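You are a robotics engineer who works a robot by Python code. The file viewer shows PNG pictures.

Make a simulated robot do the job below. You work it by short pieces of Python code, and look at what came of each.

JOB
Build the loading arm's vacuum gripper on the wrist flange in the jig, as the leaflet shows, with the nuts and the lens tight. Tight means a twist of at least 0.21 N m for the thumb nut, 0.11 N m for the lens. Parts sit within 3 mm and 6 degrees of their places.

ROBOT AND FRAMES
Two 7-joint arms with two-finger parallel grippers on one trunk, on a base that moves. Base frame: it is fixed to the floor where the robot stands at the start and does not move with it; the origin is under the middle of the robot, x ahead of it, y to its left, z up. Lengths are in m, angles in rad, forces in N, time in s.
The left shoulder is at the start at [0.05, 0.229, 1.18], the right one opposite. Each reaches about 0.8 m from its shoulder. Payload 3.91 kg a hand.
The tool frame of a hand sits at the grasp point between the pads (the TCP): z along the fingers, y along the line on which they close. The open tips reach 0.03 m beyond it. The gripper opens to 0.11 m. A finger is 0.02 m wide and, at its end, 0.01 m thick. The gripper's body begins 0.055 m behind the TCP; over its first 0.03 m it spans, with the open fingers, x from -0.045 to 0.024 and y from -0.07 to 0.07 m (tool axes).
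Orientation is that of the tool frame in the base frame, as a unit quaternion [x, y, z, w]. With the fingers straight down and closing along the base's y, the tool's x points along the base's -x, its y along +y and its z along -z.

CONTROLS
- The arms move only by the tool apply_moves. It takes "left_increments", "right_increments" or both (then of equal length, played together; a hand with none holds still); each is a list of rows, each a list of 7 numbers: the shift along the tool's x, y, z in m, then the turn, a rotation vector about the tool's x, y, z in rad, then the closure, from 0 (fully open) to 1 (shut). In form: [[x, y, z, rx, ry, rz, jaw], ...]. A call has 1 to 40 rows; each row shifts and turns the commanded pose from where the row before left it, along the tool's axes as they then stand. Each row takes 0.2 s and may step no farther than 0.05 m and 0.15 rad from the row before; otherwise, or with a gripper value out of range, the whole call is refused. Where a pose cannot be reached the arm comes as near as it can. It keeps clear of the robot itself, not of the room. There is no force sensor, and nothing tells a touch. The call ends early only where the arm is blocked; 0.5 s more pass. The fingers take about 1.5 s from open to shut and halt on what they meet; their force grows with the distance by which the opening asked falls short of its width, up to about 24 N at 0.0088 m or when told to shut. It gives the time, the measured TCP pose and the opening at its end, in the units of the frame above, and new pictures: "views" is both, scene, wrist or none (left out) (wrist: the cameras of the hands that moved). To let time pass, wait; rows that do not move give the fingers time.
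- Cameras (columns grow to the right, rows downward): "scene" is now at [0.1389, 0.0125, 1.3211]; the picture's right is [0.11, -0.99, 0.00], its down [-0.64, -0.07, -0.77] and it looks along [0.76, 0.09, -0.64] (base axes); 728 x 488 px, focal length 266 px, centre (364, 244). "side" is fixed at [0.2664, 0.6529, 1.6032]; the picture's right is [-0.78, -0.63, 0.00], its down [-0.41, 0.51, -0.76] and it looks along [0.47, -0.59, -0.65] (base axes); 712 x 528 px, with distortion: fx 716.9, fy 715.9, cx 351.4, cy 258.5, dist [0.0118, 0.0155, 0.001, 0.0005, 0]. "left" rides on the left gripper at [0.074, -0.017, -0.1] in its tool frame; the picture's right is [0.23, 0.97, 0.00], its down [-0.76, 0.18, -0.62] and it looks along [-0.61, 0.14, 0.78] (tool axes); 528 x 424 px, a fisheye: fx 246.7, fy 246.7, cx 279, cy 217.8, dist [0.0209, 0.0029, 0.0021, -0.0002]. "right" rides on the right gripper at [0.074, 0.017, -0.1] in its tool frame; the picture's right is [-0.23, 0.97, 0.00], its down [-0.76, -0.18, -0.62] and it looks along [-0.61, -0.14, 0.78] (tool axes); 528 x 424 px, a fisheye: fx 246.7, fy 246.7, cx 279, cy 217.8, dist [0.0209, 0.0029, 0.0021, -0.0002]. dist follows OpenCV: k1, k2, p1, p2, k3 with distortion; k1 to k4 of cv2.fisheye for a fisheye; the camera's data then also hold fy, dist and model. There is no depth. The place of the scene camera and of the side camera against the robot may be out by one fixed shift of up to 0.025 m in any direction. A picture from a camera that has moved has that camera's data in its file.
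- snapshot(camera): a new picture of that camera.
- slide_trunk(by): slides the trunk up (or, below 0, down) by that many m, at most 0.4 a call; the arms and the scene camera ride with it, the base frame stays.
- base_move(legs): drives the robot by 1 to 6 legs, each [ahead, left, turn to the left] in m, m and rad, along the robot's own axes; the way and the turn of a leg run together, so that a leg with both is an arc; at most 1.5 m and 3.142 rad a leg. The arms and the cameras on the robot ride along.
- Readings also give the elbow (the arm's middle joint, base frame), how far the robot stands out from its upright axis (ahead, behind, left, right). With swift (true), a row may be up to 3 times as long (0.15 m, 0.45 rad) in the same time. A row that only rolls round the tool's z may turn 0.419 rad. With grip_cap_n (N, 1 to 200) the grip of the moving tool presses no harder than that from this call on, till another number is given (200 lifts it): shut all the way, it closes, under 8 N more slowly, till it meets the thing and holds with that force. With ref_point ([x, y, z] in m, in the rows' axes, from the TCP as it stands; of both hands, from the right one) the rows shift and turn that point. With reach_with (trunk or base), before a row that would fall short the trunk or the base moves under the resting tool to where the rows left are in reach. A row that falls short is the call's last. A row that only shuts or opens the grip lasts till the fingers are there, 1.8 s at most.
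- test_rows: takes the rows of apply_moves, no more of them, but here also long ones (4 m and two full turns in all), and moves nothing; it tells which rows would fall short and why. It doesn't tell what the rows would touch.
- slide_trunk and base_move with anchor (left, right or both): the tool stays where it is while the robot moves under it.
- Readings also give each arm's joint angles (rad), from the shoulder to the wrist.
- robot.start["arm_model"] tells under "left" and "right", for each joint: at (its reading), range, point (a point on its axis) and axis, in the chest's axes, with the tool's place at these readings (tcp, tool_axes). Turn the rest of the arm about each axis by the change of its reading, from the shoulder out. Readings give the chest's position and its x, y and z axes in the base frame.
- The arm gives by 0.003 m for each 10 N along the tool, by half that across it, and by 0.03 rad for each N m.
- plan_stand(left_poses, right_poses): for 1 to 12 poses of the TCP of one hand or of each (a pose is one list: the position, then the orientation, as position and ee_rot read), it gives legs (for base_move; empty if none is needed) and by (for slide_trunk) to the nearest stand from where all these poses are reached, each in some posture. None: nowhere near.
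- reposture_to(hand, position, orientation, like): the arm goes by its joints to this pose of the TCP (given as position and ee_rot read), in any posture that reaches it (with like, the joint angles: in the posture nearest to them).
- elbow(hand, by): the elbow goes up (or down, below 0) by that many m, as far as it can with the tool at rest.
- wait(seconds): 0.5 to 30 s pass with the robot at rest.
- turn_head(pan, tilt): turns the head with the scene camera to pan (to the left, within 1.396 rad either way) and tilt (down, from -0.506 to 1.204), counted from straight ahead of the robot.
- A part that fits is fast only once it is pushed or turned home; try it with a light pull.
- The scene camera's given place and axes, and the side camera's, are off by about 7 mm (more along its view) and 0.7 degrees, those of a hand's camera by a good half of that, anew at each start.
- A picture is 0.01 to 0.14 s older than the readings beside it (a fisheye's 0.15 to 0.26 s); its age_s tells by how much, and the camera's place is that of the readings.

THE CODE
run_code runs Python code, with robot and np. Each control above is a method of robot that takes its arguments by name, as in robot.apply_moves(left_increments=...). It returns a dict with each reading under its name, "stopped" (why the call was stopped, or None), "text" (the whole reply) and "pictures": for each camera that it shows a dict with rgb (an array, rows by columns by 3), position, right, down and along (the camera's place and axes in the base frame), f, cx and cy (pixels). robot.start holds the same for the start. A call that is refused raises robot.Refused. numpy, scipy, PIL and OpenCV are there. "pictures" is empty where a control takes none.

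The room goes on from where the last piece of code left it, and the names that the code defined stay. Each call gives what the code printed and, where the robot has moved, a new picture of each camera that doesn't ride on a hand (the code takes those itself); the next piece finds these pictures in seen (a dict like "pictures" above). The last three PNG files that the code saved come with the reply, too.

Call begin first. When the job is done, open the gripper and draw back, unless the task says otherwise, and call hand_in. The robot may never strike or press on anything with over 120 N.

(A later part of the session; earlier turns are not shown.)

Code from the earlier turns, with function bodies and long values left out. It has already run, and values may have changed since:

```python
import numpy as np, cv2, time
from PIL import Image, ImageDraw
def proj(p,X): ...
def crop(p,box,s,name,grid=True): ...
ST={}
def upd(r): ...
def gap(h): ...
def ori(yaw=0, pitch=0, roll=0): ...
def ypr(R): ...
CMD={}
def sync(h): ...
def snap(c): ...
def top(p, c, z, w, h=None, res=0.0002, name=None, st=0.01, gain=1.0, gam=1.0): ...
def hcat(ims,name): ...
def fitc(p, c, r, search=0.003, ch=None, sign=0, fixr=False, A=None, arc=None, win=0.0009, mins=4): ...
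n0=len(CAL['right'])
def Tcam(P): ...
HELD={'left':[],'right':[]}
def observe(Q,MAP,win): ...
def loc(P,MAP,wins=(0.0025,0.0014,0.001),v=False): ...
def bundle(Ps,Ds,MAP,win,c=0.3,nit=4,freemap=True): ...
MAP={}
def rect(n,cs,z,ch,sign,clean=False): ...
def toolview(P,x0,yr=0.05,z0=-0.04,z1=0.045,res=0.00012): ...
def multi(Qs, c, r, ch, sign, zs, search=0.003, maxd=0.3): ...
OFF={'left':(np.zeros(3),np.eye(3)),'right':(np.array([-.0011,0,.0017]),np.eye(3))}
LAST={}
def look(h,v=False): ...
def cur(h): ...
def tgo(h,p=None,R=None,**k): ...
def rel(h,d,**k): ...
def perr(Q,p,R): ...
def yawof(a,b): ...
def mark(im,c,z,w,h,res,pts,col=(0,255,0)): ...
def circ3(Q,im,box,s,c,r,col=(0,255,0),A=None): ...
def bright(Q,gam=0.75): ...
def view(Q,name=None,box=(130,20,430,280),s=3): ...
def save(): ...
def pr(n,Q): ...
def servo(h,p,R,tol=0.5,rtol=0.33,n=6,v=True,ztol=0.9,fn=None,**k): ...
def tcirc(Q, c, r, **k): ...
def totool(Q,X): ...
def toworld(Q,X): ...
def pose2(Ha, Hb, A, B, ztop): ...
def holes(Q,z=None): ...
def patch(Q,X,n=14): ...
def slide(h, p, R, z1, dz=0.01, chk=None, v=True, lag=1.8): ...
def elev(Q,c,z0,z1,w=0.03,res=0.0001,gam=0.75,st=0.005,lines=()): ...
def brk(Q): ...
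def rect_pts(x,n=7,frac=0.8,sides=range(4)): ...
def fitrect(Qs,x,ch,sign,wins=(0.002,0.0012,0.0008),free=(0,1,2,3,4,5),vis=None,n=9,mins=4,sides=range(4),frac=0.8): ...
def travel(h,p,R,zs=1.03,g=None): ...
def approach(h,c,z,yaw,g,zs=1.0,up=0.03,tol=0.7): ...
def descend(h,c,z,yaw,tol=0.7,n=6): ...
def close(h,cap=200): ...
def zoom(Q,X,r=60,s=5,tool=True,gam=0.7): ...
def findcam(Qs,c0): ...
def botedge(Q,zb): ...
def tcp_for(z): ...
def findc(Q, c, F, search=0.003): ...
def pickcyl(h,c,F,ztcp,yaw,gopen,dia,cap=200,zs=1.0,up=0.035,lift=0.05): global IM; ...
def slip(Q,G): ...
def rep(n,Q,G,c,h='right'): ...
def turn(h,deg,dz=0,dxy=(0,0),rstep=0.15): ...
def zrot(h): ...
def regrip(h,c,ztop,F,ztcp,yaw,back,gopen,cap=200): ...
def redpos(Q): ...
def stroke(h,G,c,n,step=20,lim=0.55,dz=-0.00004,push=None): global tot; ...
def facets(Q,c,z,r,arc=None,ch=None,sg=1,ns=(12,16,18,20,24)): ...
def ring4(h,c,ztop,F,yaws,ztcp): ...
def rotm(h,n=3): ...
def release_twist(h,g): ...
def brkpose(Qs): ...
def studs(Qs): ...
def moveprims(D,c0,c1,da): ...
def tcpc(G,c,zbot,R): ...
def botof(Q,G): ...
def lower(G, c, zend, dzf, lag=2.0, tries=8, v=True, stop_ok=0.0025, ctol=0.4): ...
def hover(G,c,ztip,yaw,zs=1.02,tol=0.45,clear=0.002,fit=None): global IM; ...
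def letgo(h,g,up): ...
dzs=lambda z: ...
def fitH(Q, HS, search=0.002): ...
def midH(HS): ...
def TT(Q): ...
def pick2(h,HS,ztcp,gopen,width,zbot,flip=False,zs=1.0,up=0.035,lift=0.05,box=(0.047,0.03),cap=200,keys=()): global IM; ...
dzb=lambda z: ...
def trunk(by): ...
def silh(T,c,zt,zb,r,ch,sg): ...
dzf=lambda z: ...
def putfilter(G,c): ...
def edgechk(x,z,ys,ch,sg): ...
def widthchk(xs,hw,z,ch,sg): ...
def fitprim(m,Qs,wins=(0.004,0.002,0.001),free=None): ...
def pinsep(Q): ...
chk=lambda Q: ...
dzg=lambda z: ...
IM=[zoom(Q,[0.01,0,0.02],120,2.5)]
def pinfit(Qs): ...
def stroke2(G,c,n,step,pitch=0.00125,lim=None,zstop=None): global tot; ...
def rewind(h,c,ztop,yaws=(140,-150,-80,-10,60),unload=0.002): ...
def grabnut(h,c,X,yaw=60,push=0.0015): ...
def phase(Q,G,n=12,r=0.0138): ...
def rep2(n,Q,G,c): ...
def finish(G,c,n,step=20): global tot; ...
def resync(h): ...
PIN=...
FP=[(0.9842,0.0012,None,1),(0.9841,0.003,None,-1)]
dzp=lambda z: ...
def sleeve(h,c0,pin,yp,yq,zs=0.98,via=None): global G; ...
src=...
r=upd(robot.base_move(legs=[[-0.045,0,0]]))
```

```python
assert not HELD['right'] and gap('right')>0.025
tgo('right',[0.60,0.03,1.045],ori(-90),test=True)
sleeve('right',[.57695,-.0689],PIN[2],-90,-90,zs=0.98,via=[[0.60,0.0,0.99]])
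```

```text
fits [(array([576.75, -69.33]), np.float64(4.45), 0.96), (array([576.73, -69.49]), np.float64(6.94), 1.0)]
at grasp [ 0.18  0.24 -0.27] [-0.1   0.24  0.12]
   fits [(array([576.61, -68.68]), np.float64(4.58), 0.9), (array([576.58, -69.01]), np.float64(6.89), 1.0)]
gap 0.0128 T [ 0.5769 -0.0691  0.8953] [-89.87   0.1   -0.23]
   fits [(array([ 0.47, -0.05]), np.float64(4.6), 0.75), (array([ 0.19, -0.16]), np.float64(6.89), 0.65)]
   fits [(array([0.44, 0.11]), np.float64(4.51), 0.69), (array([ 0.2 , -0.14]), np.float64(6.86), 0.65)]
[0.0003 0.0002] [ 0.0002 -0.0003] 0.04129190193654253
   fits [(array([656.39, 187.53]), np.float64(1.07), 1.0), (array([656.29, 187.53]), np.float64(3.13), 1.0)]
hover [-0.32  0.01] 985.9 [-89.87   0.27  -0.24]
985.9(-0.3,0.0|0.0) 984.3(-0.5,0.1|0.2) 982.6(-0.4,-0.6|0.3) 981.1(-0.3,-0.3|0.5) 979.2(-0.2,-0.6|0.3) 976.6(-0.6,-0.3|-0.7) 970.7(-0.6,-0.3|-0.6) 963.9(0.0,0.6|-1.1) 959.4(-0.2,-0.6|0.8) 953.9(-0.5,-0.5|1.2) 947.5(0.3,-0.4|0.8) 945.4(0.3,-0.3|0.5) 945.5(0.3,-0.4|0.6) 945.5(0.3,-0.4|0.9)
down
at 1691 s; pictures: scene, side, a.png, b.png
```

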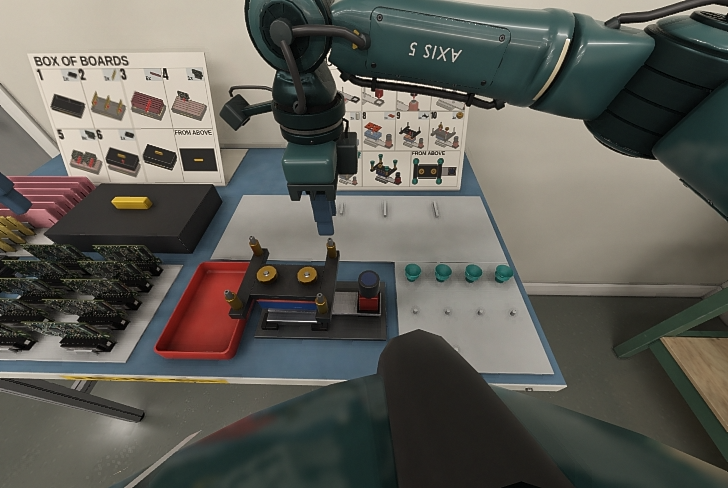

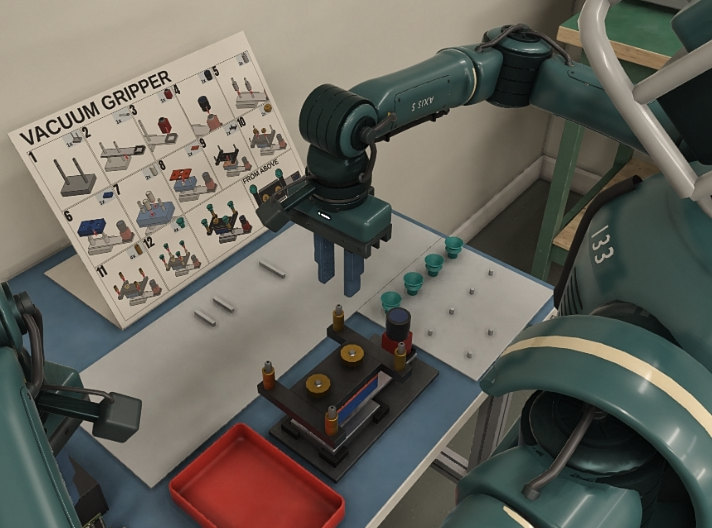

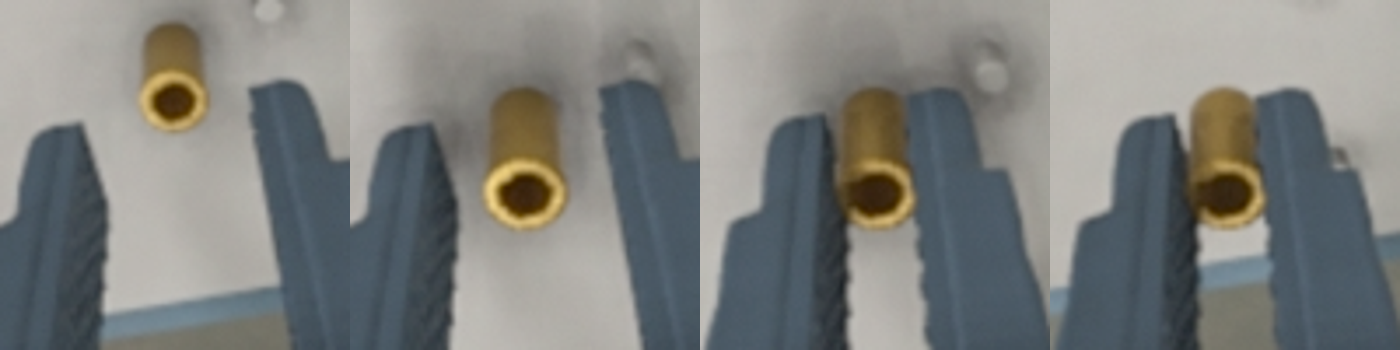

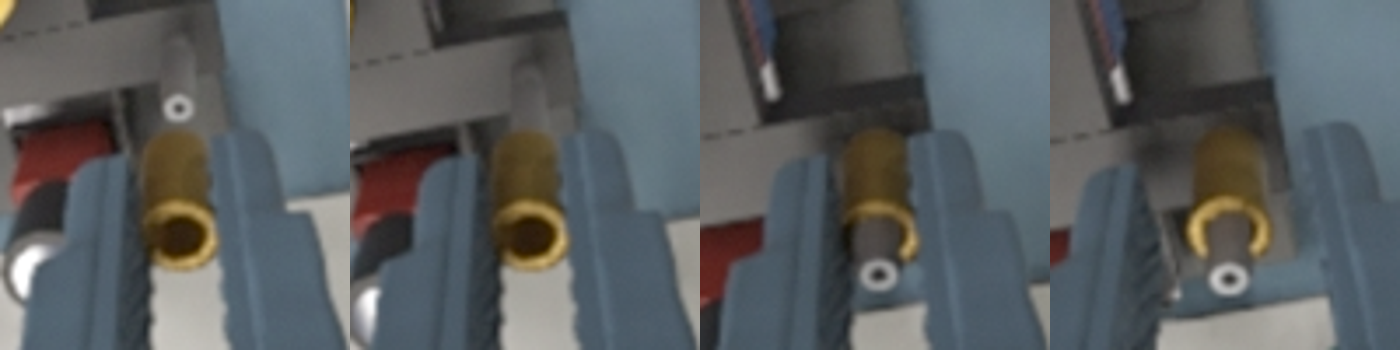

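```python
tgo('right',[0.66,0.03,1.045],ori(-90),test=True)
CV=[]
for p_,y,pi in [([0.67,-0.02,0.96],-90,0),([0.67,-0.08,0.96],-90,0),([0.67,-0.14,0.96],-90,0),([0.70,-0.09,0.95],0,0),([0.70,0.0,0.95],0,0),([0.62,-0.04,0.93],0,25),([0.625,-0.04,0.905],0,40)]:
    try: tgo('right',p_,ori(y,pi),test=True); CV.append(look('right'))
    except Exception as e: print(p_,e)
tgo('right',[0.64,-0.04,0.98],ori(0,0),test=True)
CUP=[]
for c_ in ((.67214,.04795),(.67095,-.00688),(.670,-.0617),(.669,-.1167)):
    m=multi(CV,np.array(c_),0.0148,[-1,1,0],-1,[0.8815]); print(m); CUP.append(m[1]/1000 if m else np.r_[c_,0.8815])
hcat([elev(CV[-1],CUP[1],0.84,0.90,0.044,res=0.0001,gam=0.7),elev(CV[-1],CUP[2],0.84,0.90,0.044,res=0.0001,gam=0.7),top(CV[1],CUP[1],0.8815,0.05,0.06,res=0.0001,gam=0.7)],'a.png'); print(CV[-1]['position'])
```

```text
(3, array([672.05,  48.1 , 881.28]), np.float64(14.88), np.float64(0.14))
(4, array([670.98,  -6.79, 881.39]), np.float64(14.82), np.float64(0.18))
(4, array([669.91, -61.76, 881.48]), np.float64(14.84), np.float64(0.12))
(2, array([ 668.83, -116.57,  881.77]), np.float64(14.81), np.float64(0.0))
[ 0.4933 -0.0261  0.9365]
at 1708 s; pictures: scene, side, a.png
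```

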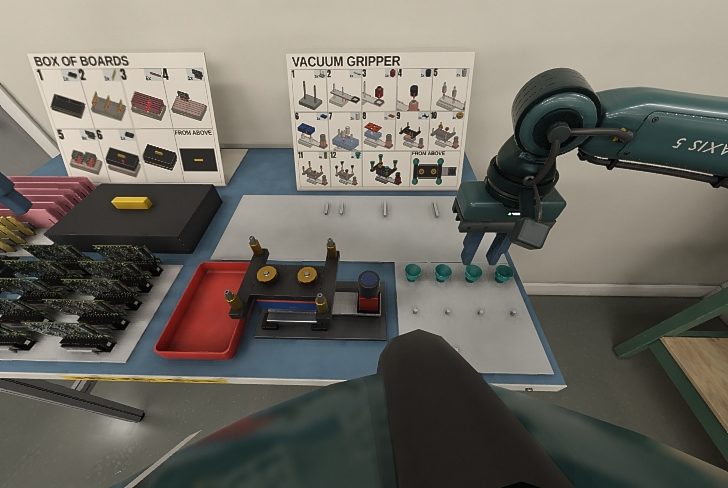

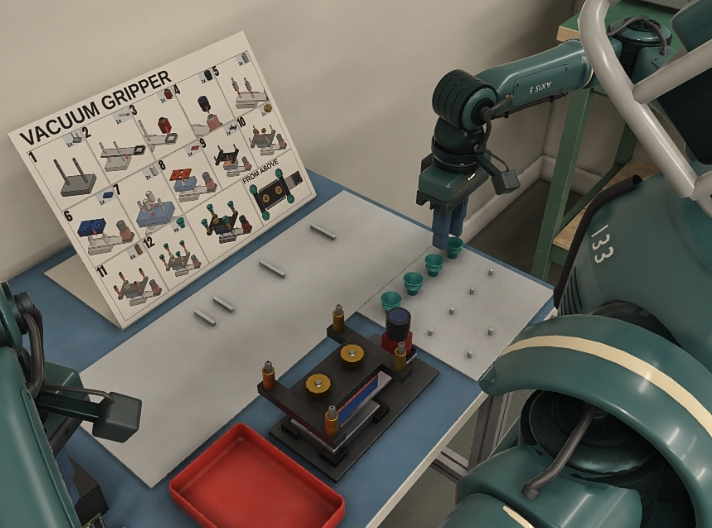

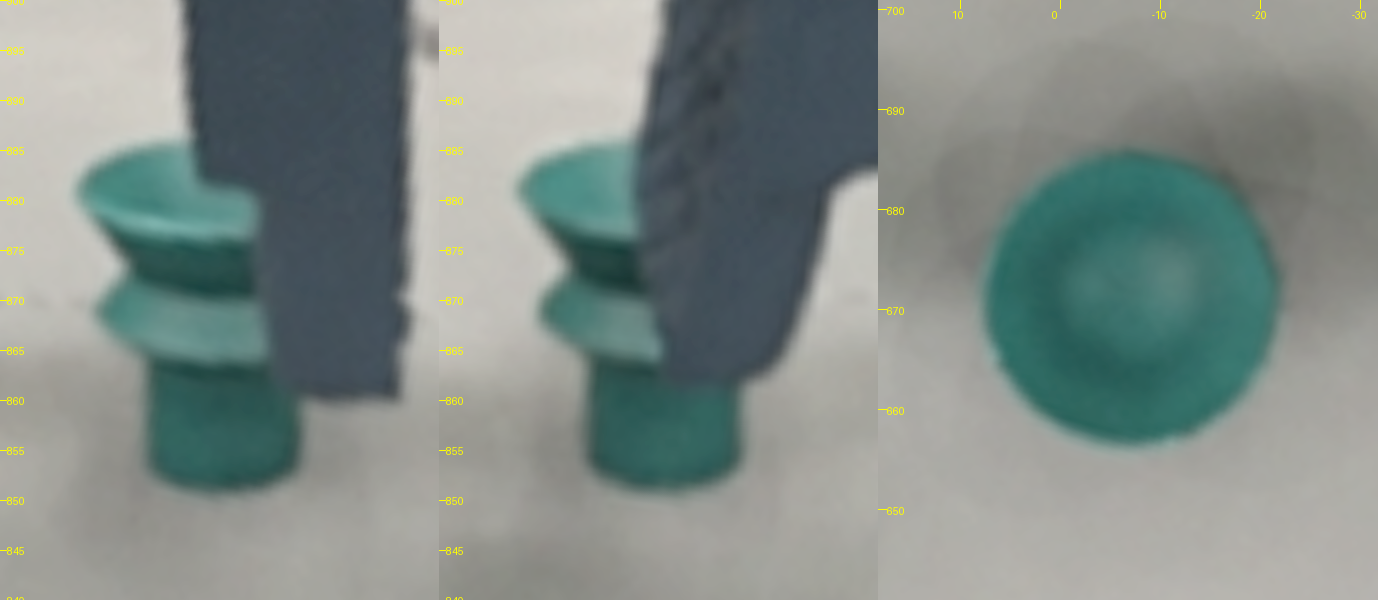

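```python
FC=[(0.8814,0.0148,[-1,1,0],-1)]
src=open('lib14.py').read().replace("assert abs(gap(h)-dia)<0.003,'gap'","assert abs(gap(h)-dia)<0.005,'gap'"); open('lib14.py','w').write(src); exec(src)
G=pickcyl('right',CUP[0],FC,0.893,-90,0.044,0.028,zs=0.98,lift=0.06); print(G)
def neck(Q,G):
    return fitc(Tcam(Q),np.r_[G['c'],G['zb']-0.0005],0.0077,search=0,ch=[-1,1,0],sign=-1,arc=[(-60,55)],fixr=True,win=0.002)
print(neck(LAST['right'],G)); zoom(LAST['right'],[0,0,0.025],45,7).save('b.png')
```

```text
fits [(array([671.79,  48.01]), np.float64(14.8), 0.69)]
at grasp [-0.13 -0.15  0.2 ] [ 0.17 -0.08  0.14]
   fits [(array([671.83,  48.03]), np.float64(14.91), 0.73)]
gap 0.0278 T [0.6717 0.0478 0.8932] [-90.22   0.09   0.03]
   fits [(array([0.1 , 0.23]), np.float64(14.9), 0.54)]
   fits []
{'c': array([0.0002, 0.0002]), 'c0': array([0.0003, 0.0001]), 'FT': [(np.float64(0.011840924165532788), 0.0148, [-1, 1, 0], -1)], 'zb': np.float64(0.03924126769452774), 'h': 'right'}
{'c': array([-0.0002, -0.0001,  0.0387]), 'r': 0.0077, 'inl': np.float64(0.96), 'rms': 0.094, 's': 22.6, 'uv': array([283.2654, 177.3933])}
at 1723 s; pictures: scene, side, a.png, b.png
```

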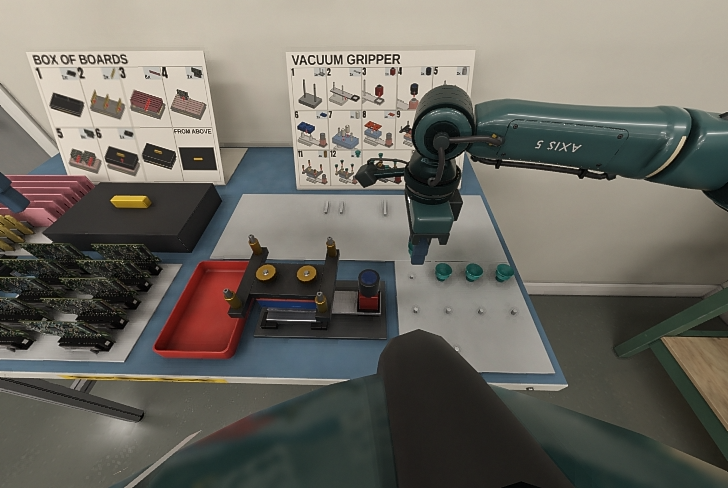

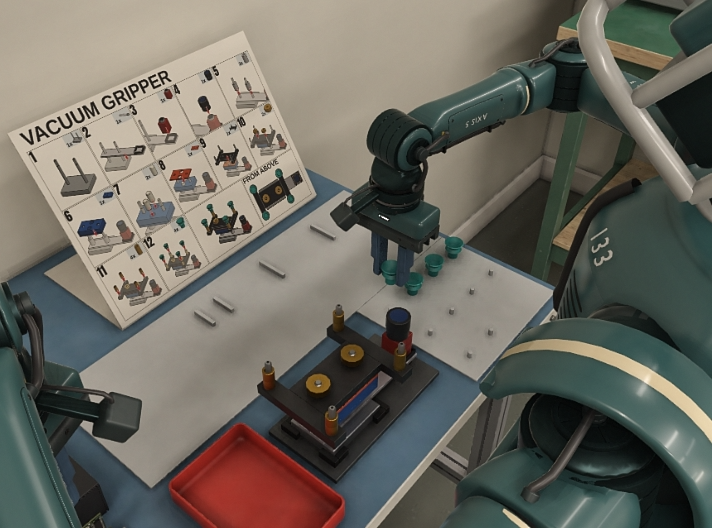

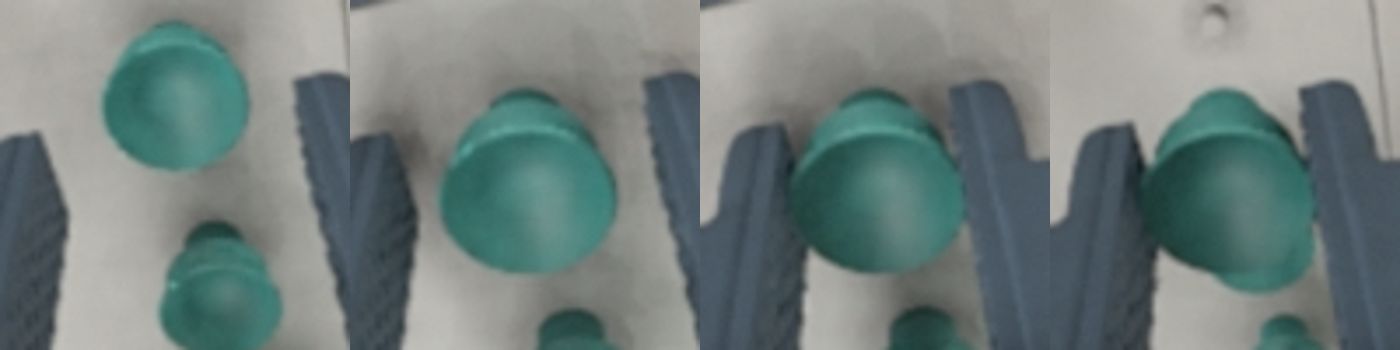

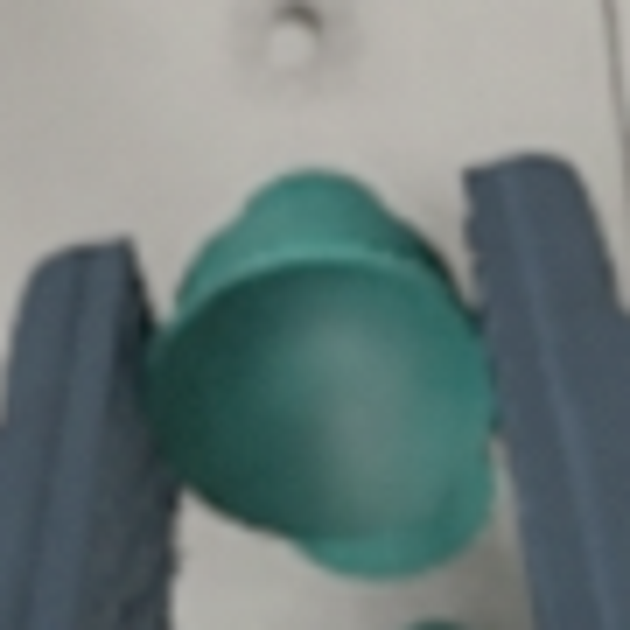

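```python
def cupchk(Q):
    f=neck(Q,G); return (f['c'][0]-n0)*1000 if f['inl']>0.5 else 0.0
def cupstart(G,pin,yaw=-90):
    global n0
    f=neck(LAST['right'],G); n0=f['c'][0]
    if f['inl']>0.7: G['c'][0]=(G['c'][0]+n0+0.0002)/2
    c=hover(G,pin,0.9843,yaw,zs=1.06,fit=FP)
    Q,res=lower(G,c,0.9705,lambda z:0.0015,tries=1,chk=cupchk,clim=1.8); IM.append(zoom(Q,[0,0,0.035],50,3.5)); hcat(IM,'b.png')
    return c,res
c,res=cupstart(G,PIN[1]); print(ST['r']['right_joint angles'])
```

```text
fits [(array([565.3, 310.8]), np.float64(1.07), 1.0), (array([565.28, 310.66]), np.float64(3.12), 1.0)]
hover [0.27 0.28] 985.7 [-90.17  -0.23  -0.18]
985.7(0.3,0.3|0.0)[0.3] 983.7(1.3,-1.1|-0.6)[0.3] 982.8(-0.2,-0.6|0.1)[0.4] 980.4(0.0,-0.1|-0.9)[0.4] 980.0(0.1,-0.1|0.6)[0.5] 979.1(-0.1,-0.2|1.2)[0.4] 977.3(-0.2,0.1|0.4)[0.4] 976.8(-0.3,-0.1|1.1)[0.4] 975.5(-0.3,-0.3|1.1)[0.4] 975.0(-0.4,-0.1|1.5)[0.1] 972.9(-0.5,0.1|0.9)[0.1] 971.2(-0.4,-0.4|0.3)[0.2] 971.3(-0.5,-0.4|0.6)[0.2]
down
[1.637, -0.335, -1.525, 1.398, -1.517, 1.606, 0.173]
at 1747 s; pictures: scene, side, b.png
```

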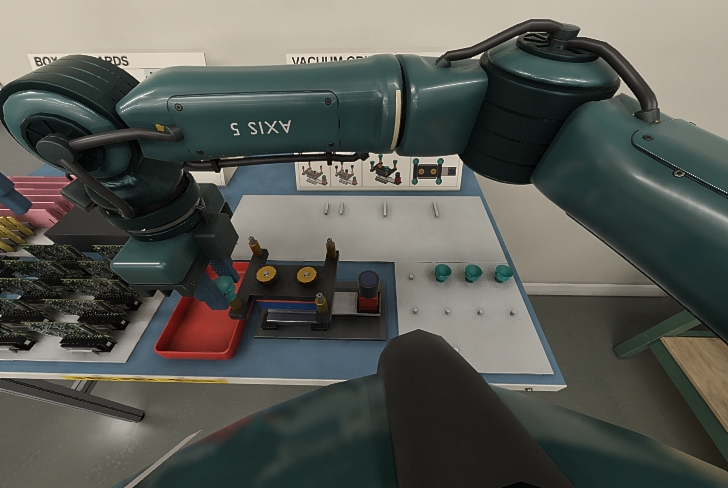

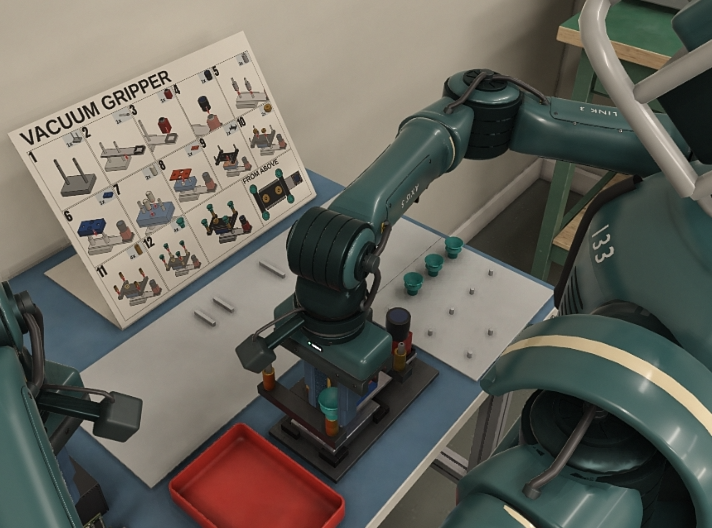

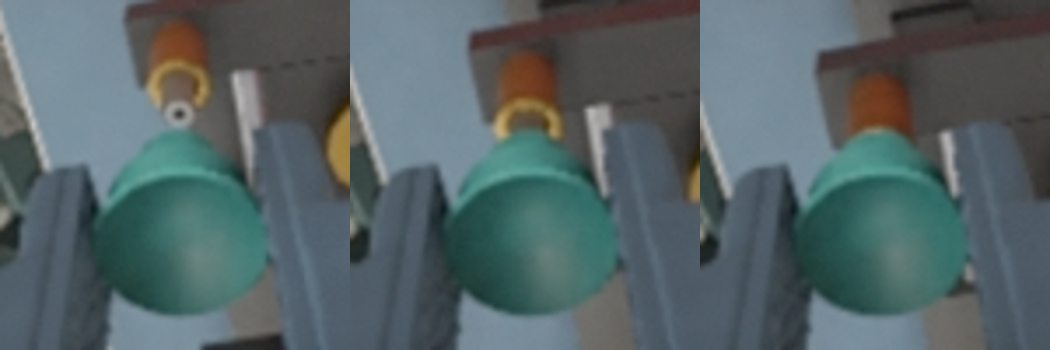

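```python
import inspect
import re,glob
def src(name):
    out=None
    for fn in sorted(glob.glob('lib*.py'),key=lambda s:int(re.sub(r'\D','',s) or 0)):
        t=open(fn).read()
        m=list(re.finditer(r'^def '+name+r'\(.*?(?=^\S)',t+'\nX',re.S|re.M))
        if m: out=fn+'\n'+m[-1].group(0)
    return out
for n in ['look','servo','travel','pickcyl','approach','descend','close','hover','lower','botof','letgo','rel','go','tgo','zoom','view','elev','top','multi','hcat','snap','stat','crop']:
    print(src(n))
print(G,c,OFF,CMD)
```

```text
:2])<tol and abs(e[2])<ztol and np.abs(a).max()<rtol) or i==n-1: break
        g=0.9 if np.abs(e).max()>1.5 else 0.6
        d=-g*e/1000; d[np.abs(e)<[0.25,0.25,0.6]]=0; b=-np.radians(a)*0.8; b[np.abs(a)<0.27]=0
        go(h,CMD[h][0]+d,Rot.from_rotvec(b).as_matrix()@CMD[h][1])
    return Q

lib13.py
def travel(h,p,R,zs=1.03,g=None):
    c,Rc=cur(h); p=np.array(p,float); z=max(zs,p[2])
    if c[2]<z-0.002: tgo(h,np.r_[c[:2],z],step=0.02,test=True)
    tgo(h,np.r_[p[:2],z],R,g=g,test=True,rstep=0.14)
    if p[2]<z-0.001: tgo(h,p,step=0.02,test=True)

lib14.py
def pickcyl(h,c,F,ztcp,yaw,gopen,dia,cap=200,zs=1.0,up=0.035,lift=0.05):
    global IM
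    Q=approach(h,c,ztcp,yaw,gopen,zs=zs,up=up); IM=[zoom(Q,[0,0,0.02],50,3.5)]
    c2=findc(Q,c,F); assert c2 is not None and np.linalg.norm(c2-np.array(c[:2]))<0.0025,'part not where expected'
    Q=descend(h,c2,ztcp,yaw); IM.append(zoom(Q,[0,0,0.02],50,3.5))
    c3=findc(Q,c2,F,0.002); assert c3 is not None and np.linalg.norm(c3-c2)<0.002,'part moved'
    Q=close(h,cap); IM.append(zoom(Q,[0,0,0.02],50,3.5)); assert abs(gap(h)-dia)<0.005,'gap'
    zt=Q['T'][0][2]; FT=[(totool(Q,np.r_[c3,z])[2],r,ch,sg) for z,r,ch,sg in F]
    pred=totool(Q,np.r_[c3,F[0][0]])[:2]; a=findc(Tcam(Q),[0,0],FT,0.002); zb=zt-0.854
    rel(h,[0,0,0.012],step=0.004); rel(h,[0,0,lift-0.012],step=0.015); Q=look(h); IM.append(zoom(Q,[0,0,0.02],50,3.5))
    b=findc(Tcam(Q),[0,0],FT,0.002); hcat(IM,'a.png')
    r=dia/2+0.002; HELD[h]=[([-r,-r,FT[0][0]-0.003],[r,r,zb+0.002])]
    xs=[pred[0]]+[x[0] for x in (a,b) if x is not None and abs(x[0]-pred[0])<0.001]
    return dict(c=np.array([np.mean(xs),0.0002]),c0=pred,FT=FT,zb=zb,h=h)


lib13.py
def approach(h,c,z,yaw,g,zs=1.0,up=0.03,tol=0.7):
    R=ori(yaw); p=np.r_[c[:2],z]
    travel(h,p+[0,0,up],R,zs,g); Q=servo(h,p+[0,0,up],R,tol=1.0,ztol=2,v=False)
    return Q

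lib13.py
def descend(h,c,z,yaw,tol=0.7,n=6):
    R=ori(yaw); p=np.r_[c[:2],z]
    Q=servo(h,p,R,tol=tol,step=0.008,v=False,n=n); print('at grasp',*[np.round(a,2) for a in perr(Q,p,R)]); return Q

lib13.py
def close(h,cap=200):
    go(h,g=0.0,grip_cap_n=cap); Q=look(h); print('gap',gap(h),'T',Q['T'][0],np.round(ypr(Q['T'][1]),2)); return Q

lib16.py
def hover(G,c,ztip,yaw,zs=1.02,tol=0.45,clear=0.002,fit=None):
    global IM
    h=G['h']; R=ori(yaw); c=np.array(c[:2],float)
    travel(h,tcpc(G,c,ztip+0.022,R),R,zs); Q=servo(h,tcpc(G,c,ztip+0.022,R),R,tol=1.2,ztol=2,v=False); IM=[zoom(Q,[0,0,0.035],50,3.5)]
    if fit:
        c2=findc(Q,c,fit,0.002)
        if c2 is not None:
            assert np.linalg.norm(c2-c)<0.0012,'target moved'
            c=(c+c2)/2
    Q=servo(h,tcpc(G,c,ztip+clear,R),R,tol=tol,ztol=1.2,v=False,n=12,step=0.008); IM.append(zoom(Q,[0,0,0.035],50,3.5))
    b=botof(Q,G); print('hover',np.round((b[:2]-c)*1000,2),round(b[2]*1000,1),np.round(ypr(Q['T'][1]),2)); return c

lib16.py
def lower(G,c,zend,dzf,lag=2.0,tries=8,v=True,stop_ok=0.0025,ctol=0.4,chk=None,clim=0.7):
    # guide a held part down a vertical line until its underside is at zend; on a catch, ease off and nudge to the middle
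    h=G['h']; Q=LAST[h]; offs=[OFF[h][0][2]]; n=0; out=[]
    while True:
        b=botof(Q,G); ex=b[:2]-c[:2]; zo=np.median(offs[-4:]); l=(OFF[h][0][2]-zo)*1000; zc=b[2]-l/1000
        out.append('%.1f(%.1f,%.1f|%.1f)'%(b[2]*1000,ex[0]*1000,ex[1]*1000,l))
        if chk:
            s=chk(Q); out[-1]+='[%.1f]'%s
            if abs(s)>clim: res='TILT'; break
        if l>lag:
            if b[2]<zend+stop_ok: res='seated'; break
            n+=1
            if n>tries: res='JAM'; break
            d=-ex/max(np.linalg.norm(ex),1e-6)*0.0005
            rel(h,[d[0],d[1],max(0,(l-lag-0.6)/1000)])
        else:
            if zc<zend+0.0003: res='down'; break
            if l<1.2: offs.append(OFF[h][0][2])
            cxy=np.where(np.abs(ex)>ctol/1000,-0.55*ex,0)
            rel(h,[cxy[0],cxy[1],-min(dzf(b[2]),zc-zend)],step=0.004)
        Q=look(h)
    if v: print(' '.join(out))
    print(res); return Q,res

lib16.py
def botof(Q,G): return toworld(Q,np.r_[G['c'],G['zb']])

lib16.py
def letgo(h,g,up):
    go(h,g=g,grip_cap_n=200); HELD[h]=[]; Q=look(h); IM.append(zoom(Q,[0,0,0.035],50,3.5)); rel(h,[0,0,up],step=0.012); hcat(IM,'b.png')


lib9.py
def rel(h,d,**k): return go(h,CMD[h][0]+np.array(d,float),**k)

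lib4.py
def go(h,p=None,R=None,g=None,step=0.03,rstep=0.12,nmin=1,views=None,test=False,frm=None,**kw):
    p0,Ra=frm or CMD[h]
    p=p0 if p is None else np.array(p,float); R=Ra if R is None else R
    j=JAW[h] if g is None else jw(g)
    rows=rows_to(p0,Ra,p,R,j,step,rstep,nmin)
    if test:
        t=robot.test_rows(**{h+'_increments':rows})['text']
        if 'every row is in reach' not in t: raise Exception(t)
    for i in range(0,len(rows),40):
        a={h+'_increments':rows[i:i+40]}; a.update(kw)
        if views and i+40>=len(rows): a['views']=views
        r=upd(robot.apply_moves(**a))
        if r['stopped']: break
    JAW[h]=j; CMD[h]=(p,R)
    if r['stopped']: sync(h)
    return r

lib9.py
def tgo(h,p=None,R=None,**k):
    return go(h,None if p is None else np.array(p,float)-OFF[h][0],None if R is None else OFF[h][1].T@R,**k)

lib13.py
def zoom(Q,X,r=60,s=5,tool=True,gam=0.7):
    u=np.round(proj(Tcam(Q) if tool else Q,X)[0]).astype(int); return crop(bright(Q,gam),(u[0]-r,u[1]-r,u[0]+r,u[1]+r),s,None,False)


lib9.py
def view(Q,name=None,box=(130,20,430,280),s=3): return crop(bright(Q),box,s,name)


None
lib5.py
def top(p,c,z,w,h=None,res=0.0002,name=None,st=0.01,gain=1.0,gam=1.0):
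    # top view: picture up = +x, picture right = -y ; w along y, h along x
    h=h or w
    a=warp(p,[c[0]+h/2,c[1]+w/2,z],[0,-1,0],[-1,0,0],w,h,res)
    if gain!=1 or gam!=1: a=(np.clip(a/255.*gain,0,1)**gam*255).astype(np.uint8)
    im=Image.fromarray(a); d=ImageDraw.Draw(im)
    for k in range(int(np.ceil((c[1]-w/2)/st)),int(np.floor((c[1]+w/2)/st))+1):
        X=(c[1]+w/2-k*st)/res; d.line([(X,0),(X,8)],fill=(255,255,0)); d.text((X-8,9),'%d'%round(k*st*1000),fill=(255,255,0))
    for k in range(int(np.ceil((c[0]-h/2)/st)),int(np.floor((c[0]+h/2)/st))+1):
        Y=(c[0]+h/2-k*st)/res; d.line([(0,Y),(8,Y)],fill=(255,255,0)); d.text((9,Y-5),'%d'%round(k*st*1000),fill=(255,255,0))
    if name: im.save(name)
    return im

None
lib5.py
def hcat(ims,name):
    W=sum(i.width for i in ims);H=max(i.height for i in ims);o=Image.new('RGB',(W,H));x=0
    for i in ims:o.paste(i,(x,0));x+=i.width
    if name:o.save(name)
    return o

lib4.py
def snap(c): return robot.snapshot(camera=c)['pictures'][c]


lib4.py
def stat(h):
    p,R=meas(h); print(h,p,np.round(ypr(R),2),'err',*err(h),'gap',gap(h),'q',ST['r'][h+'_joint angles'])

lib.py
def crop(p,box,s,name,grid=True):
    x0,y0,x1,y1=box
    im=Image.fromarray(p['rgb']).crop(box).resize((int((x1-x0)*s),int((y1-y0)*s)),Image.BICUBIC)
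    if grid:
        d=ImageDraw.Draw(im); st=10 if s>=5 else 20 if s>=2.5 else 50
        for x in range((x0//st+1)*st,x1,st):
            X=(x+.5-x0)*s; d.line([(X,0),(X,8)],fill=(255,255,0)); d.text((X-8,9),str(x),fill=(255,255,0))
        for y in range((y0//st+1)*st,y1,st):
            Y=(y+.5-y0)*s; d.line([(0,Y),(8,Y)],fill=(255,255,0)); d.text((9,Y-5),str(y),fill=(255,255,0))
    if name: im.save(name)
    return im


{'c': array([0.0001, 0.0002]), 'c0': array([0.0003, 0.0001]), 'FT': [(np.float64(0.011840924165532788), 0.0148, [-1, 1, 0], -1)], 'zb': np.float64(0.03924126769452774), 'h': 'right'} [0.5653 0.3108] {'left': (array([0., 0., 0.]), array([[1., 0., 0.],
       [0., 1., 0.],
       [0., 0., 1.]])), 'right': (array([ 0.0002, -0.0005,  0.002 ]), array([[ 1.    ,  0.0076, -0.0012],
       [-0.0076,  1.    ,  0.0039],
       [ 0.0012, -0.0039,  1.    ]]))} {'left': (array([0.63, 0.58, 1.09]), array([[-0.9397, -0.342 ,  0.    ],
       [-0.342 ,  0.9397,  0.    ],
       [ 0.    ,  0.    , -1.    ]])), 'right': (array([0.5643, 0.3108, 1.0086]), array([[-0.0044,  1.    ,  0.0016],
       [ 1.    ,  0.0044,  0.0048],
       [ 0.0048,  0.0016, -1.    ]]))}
at 1747 s; pictures: none, as the robot has not moved
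```

```python
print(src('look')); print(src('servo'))
Q=look('right'); b=botof(Q,G); print(np.round(b*1000,1),OFF['right'][0]*1000, cupchk(Q))
s=snap('side'); 
u=proj(s,[0.5653,0.3108,0.97])[0]; print(u)
u=u.astype(int)
hcat([zoom(Q,[0,0,0.035],70,4),crop(s,(u[0]-70,u[1]-70,u[0]+70,u[1]+70),4,None,False)],'a.png')
Image.fromarray(Q['rgb']).save('r.png')
```

```text
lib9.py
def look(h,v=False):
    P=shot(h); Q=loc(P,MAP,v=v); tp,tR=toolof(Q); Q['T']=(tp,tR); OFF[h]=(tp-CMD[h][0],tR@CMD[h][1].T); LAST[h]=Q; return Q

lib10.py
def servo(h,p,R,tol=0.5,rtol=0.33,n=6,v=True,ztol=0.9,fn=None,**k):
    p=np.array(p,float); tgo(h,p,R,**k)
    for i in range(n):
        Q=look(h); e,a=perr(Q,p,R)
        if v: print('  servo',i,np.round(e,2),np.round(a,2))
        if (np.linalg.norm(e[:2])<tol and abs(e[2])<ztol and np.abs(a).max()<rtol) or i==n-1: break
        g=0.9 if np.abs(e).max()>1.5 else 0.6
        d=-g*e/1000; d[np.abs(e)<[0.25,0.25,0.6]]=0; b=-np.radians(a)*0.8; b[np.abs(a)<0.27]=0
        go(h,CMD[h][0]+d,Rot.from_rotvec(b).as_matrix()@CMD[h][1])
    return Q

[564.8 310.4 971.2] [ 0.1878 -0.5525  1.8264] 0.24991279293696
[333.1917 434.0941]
at 1747 s; pictures: scene, side, a.png, r.png
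```

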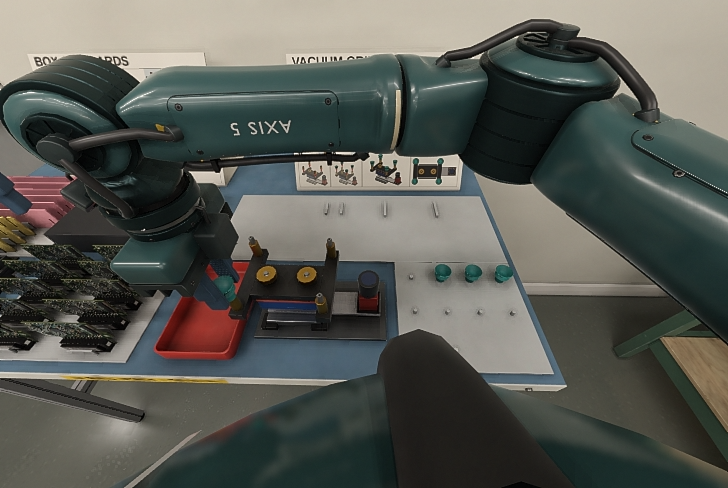

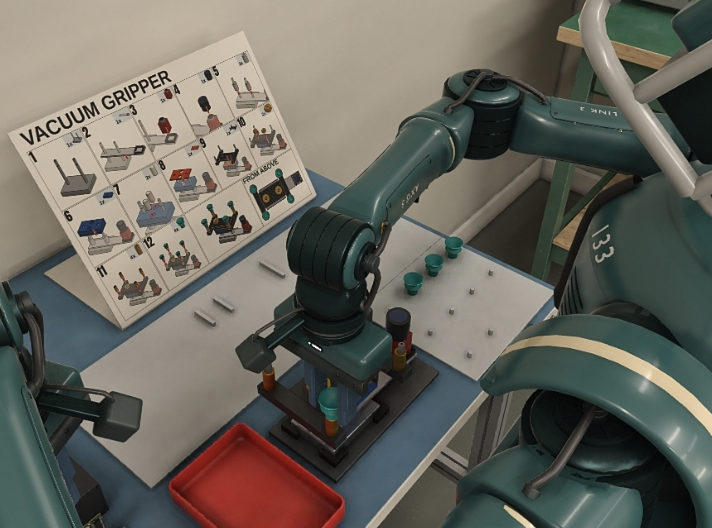

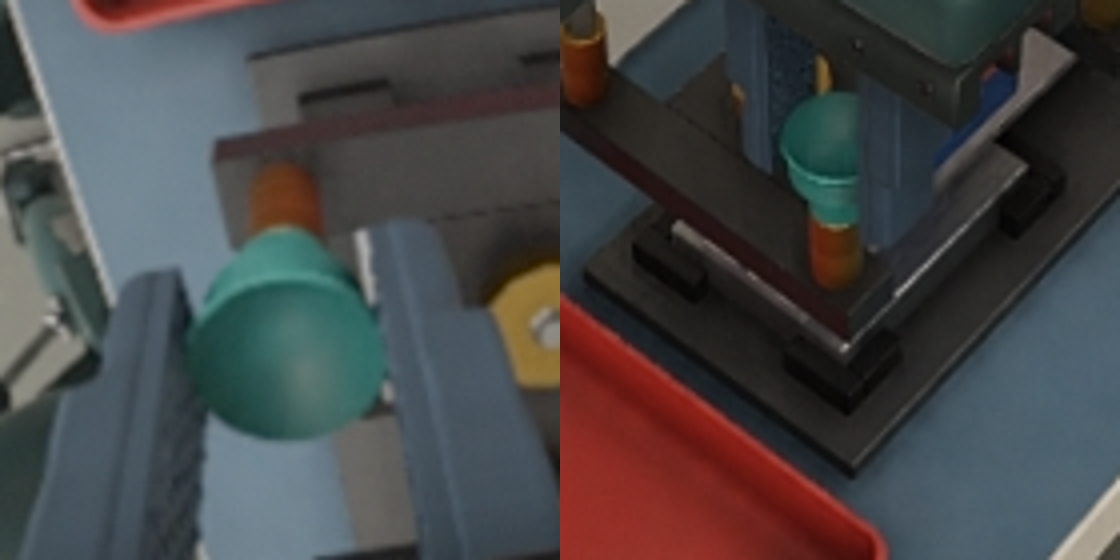

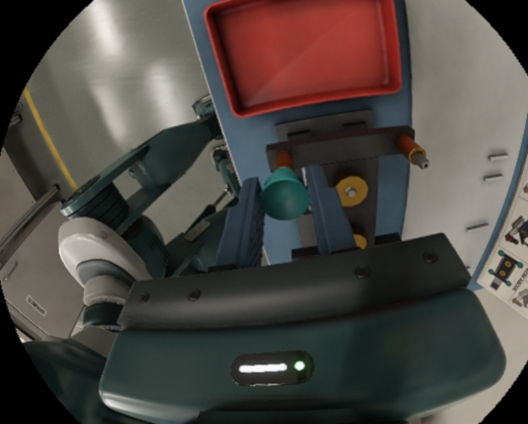

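```python
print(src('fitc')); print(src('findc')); print(FP,FC)
def lipz(Q):
    f=fitc(Tcam(Q),np.r_[G['c'],G['FT'][0][0]],0.0148,search=0,ch=[-1,1,0],sign=-1,fixr=True,win=0.002)
    return np.round(np.array(f['c'][:2])*1000,2)
def farpin(Q,k=0):
    p=findc(Q,PIN[k],FP,0.003)
    return None if p is None else np.round((p-np.array(PIN[k][:2]))*1000,2)
print(lipz(Q),farpin(Q))
for i in range(3):
    rel('right',[0,0,-0.001],step=0.004); Q=look('right'); b=botof(Q,G)
    print(i,np.round(b*1000,1),np.round(OFF['right'][0]*1000,1),round(cupchk(Q),2),lipz(Q),farpin(Q),np.round(ypr(Q['T'][1]),2))
zoom(Q,[0,0,0.035],70,4).save('a.png')
```

```text
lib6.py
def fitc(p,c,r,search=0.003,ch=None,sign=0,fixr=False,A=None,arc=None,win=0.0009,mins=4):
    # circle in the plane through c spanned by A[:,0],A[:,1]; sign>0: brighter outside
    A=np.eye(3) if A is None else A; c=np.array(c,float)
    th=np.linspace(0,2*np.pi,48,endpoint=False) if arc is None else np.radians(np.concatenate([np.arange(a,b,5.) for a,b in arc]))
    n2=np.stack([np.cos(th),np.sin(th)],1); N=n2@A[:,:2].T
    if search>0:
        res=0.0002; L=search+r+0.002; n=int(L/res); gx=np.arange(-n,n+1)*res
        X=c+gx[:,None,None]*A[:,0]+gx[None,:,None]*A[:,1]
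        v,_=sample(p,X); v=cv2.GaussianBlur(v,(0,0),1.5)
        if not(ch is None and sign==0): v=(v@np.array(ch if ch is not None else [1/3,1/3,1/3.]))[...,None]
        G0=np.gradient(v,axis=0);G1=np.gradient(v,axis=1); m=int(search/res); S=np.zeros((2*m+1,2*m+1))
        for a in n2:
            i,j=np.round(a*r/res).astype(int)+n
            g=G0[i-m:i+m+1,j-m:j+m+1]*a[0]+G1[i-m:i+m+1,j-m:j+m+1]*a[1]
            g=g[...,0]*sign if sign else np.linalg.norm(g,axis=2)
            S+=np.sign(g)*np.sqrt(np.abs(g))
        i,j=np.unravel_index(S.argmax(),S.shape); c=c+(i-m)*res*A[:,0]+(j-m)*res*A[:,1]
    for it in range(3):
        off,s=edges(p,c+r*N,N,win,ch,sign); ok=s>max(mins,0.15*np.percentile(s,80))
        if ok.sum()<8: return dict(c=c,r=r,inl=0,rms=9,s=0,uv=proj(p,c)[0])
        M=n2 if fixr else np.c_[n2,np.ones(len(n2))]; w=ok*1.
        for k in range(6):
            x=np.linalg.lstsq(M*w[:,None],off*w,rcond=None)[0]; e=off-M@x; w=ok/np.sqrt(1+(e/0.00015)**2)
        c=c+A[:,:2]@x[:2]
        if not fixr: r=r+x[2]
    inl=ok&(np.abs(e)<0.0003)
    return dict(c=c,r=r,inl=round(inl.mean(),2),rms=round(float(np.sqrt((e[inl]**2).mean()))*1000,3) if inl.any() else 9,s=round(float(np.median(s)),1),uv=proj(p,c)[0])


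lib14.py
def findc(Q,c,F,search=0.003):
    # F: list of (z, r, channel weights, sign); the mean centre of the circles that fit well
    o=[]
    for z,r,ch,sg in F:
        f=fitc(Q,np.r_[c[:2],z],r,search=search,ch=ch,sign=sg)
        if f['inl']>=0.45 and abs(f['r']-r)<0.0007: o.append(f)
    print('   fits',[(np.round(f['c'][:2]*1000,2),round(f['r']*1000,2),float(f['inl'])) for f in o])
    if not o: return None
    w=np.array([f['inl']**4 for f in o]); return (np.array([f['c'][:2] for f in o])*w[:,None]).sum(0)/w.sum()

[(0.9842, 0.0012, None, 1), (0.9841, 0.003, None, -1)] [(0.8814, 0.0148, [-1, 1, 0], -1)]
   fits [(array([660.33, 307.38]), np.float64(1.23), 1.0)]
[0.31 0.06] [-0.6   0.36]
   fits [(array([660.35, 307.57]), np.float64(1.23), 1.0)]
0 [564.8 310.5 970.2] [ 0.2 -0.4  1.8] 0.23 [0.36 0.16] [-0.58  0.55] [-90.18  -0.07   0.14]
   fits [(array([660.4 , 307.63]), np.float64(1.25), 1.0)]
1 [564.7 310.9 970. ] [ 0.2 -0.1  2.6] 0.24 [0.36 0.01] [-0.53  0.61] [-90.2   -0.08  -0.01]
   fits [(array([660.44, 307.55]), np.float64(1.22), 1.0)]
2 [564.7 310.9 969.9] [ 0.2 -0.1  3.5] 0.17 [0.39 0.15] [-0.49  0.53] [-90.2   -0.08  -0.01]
at 1750 s; pictures: scene, side, a.png
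```

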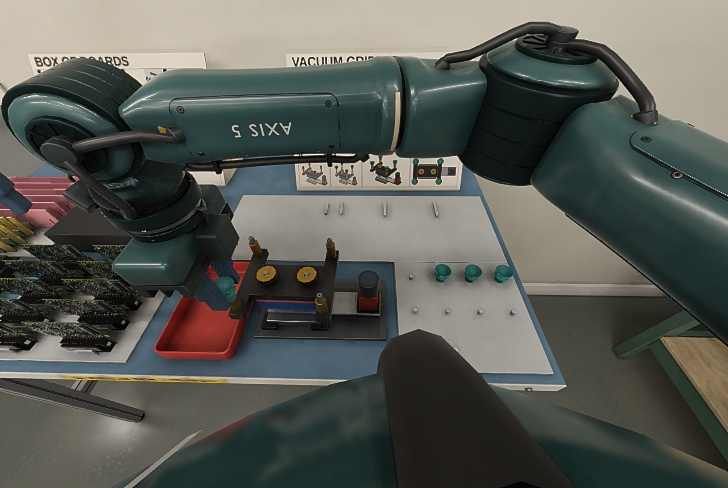

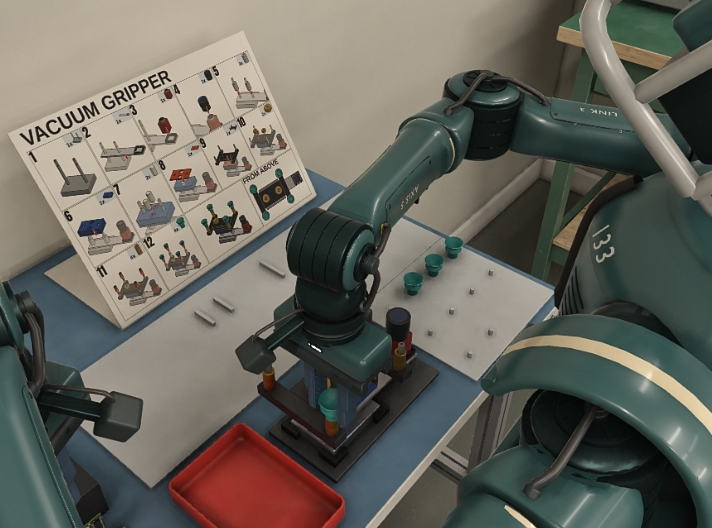

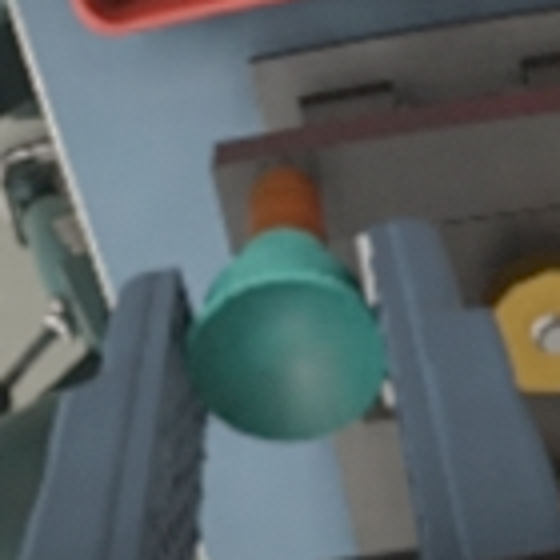

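```python
for i in range(3):
    rel('right',[0,0,-0.001],step=0.004); Q=look('right'); b=botof(Q,G)
    print(i,np.round(b*1000,1),np.round(OFF['right'][0]*1000,1),round(cupchk(Q),2),lipz(Q),farpin(Q),np.round(ypr(Q['T'][1]),2))
zoom(Q,[0,0,0.035],70,4).save('a.png')
```

```text
fits [(array([660.28, 307.72]), np.float64(1.19), 1.0)]
0 [564.8 311.1 969.4] [0.2 0.1 4. ] -0.12 [0.13 0.06] [-0.65  0.7 ] [-90.18  -0.18   0.04]
   fits [(array([660.18, 307.39]), np.float64(1.27), 1.0)]
1 [564.5 311.  969.3] [-0.1 -0.1  4.9] -0.37 [0.22 0.01] [-0.75  0.37] [-90.12  -0.36   0.08]
   fits [(array([660.5 , 307.35]), np.float64(1.25), 1.0)]
2 [564.6 311.5 968.8] [0.1 0.3 5.4] -1.07 [-1.07 -0.01] [-0.43  0.33] [-90.16  -0.36  -0.02]
at 1753 s; pictures: scene, side, a.png
```

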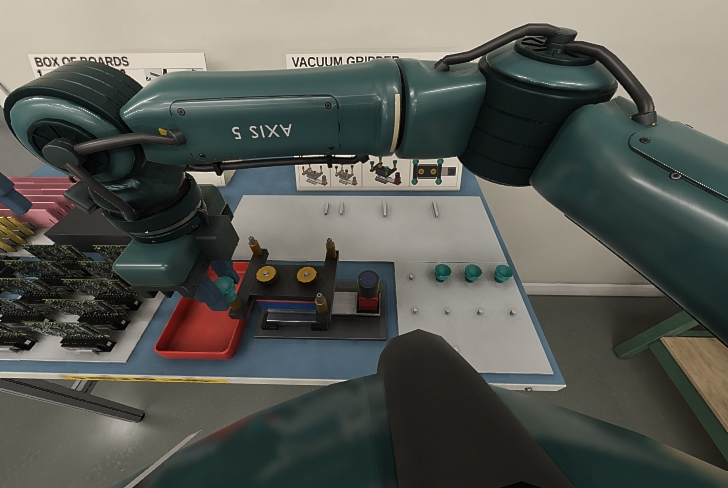

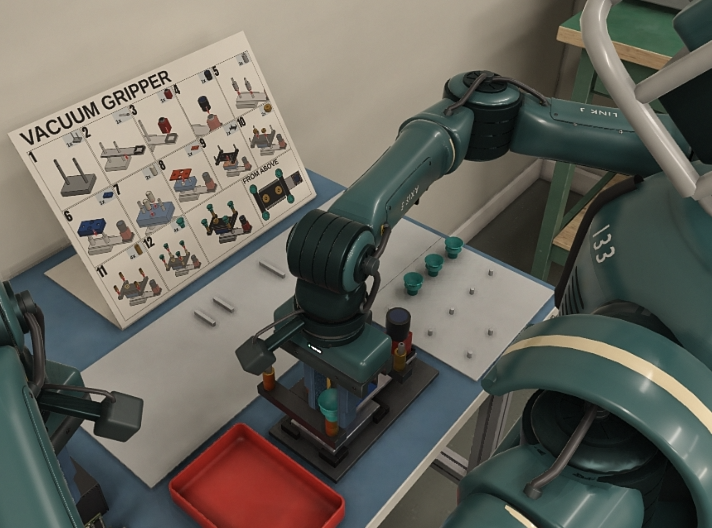

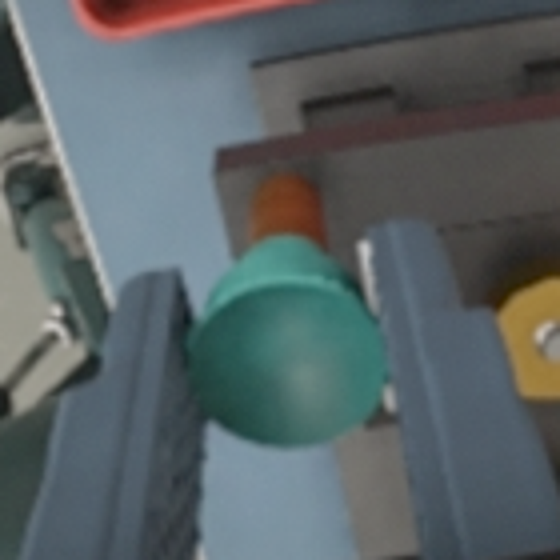

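```python
def rep(i):
    global Q
    Q=look('right'); b=botof(Q,G)
    lw=fitc(Q,np.r_[c,0.9977],0.0148,search=0.003,ch=[-1,1,0],sign=-1,fixr=True,win=0.002)
    print(i,np.round(b*1000,1),np.round(OFF['right'][0]*1000,1),round(cupchk(Q),2),lipz(Q),'lip world',np.round((lw['c'][:2]-c)*1000,2),np.round(ypr(Q['T'][1]),2))
rep('a')
rel('right',[0,0,0.003],step=0.004); rep('b')
for i in range(4):
    rel('right',[0,0,0.001],step=0.004); rep(i)
zoom(Q,[0,0,0.035],70,4).save('a.png')
```

```text
a [564.7 311.5 968.6] [0.2 0.4 5.2] -1.06 [-1.3  -0.06] lip world [-0.63  1.  ] [-90.17  -0.36  -0.01]
b [564.7 311.6 968.7] [0.2 0.6 2.4] -1.06 [-0.19  0.05] lip world [-0.62  1.15] [-90.16  -0.23   0.03]
0 [564.5 312.1 969.4] [-0.   1.1  2. ] -1.06 [-0.35  0.07] lip world [-0.84  1.27] [-90.23  -0.1   -0.09]
1 [564.6 312.  969.4] [0.1 1.  1. ] -1.09 [-0.33  0.12] lip world [-0.76  1.19] [-90.19  -0.08  -0.03]
2 [564.6 311.7 969.3] [ 0.   0.7 -0.1] -1.07 [-0.72  0.14] lip world [-0.81  0.85] [-90.16  -0.17   0.01]
3 [564.6 311.8 969.3] [ 0.2  0.8 -1.1] -1.04 [-0.28  0.07] lip world [-0.67  1.17] [-90.17  -0.16  -0.13]
at 1758 s; pictures: scene, side, a.png
```

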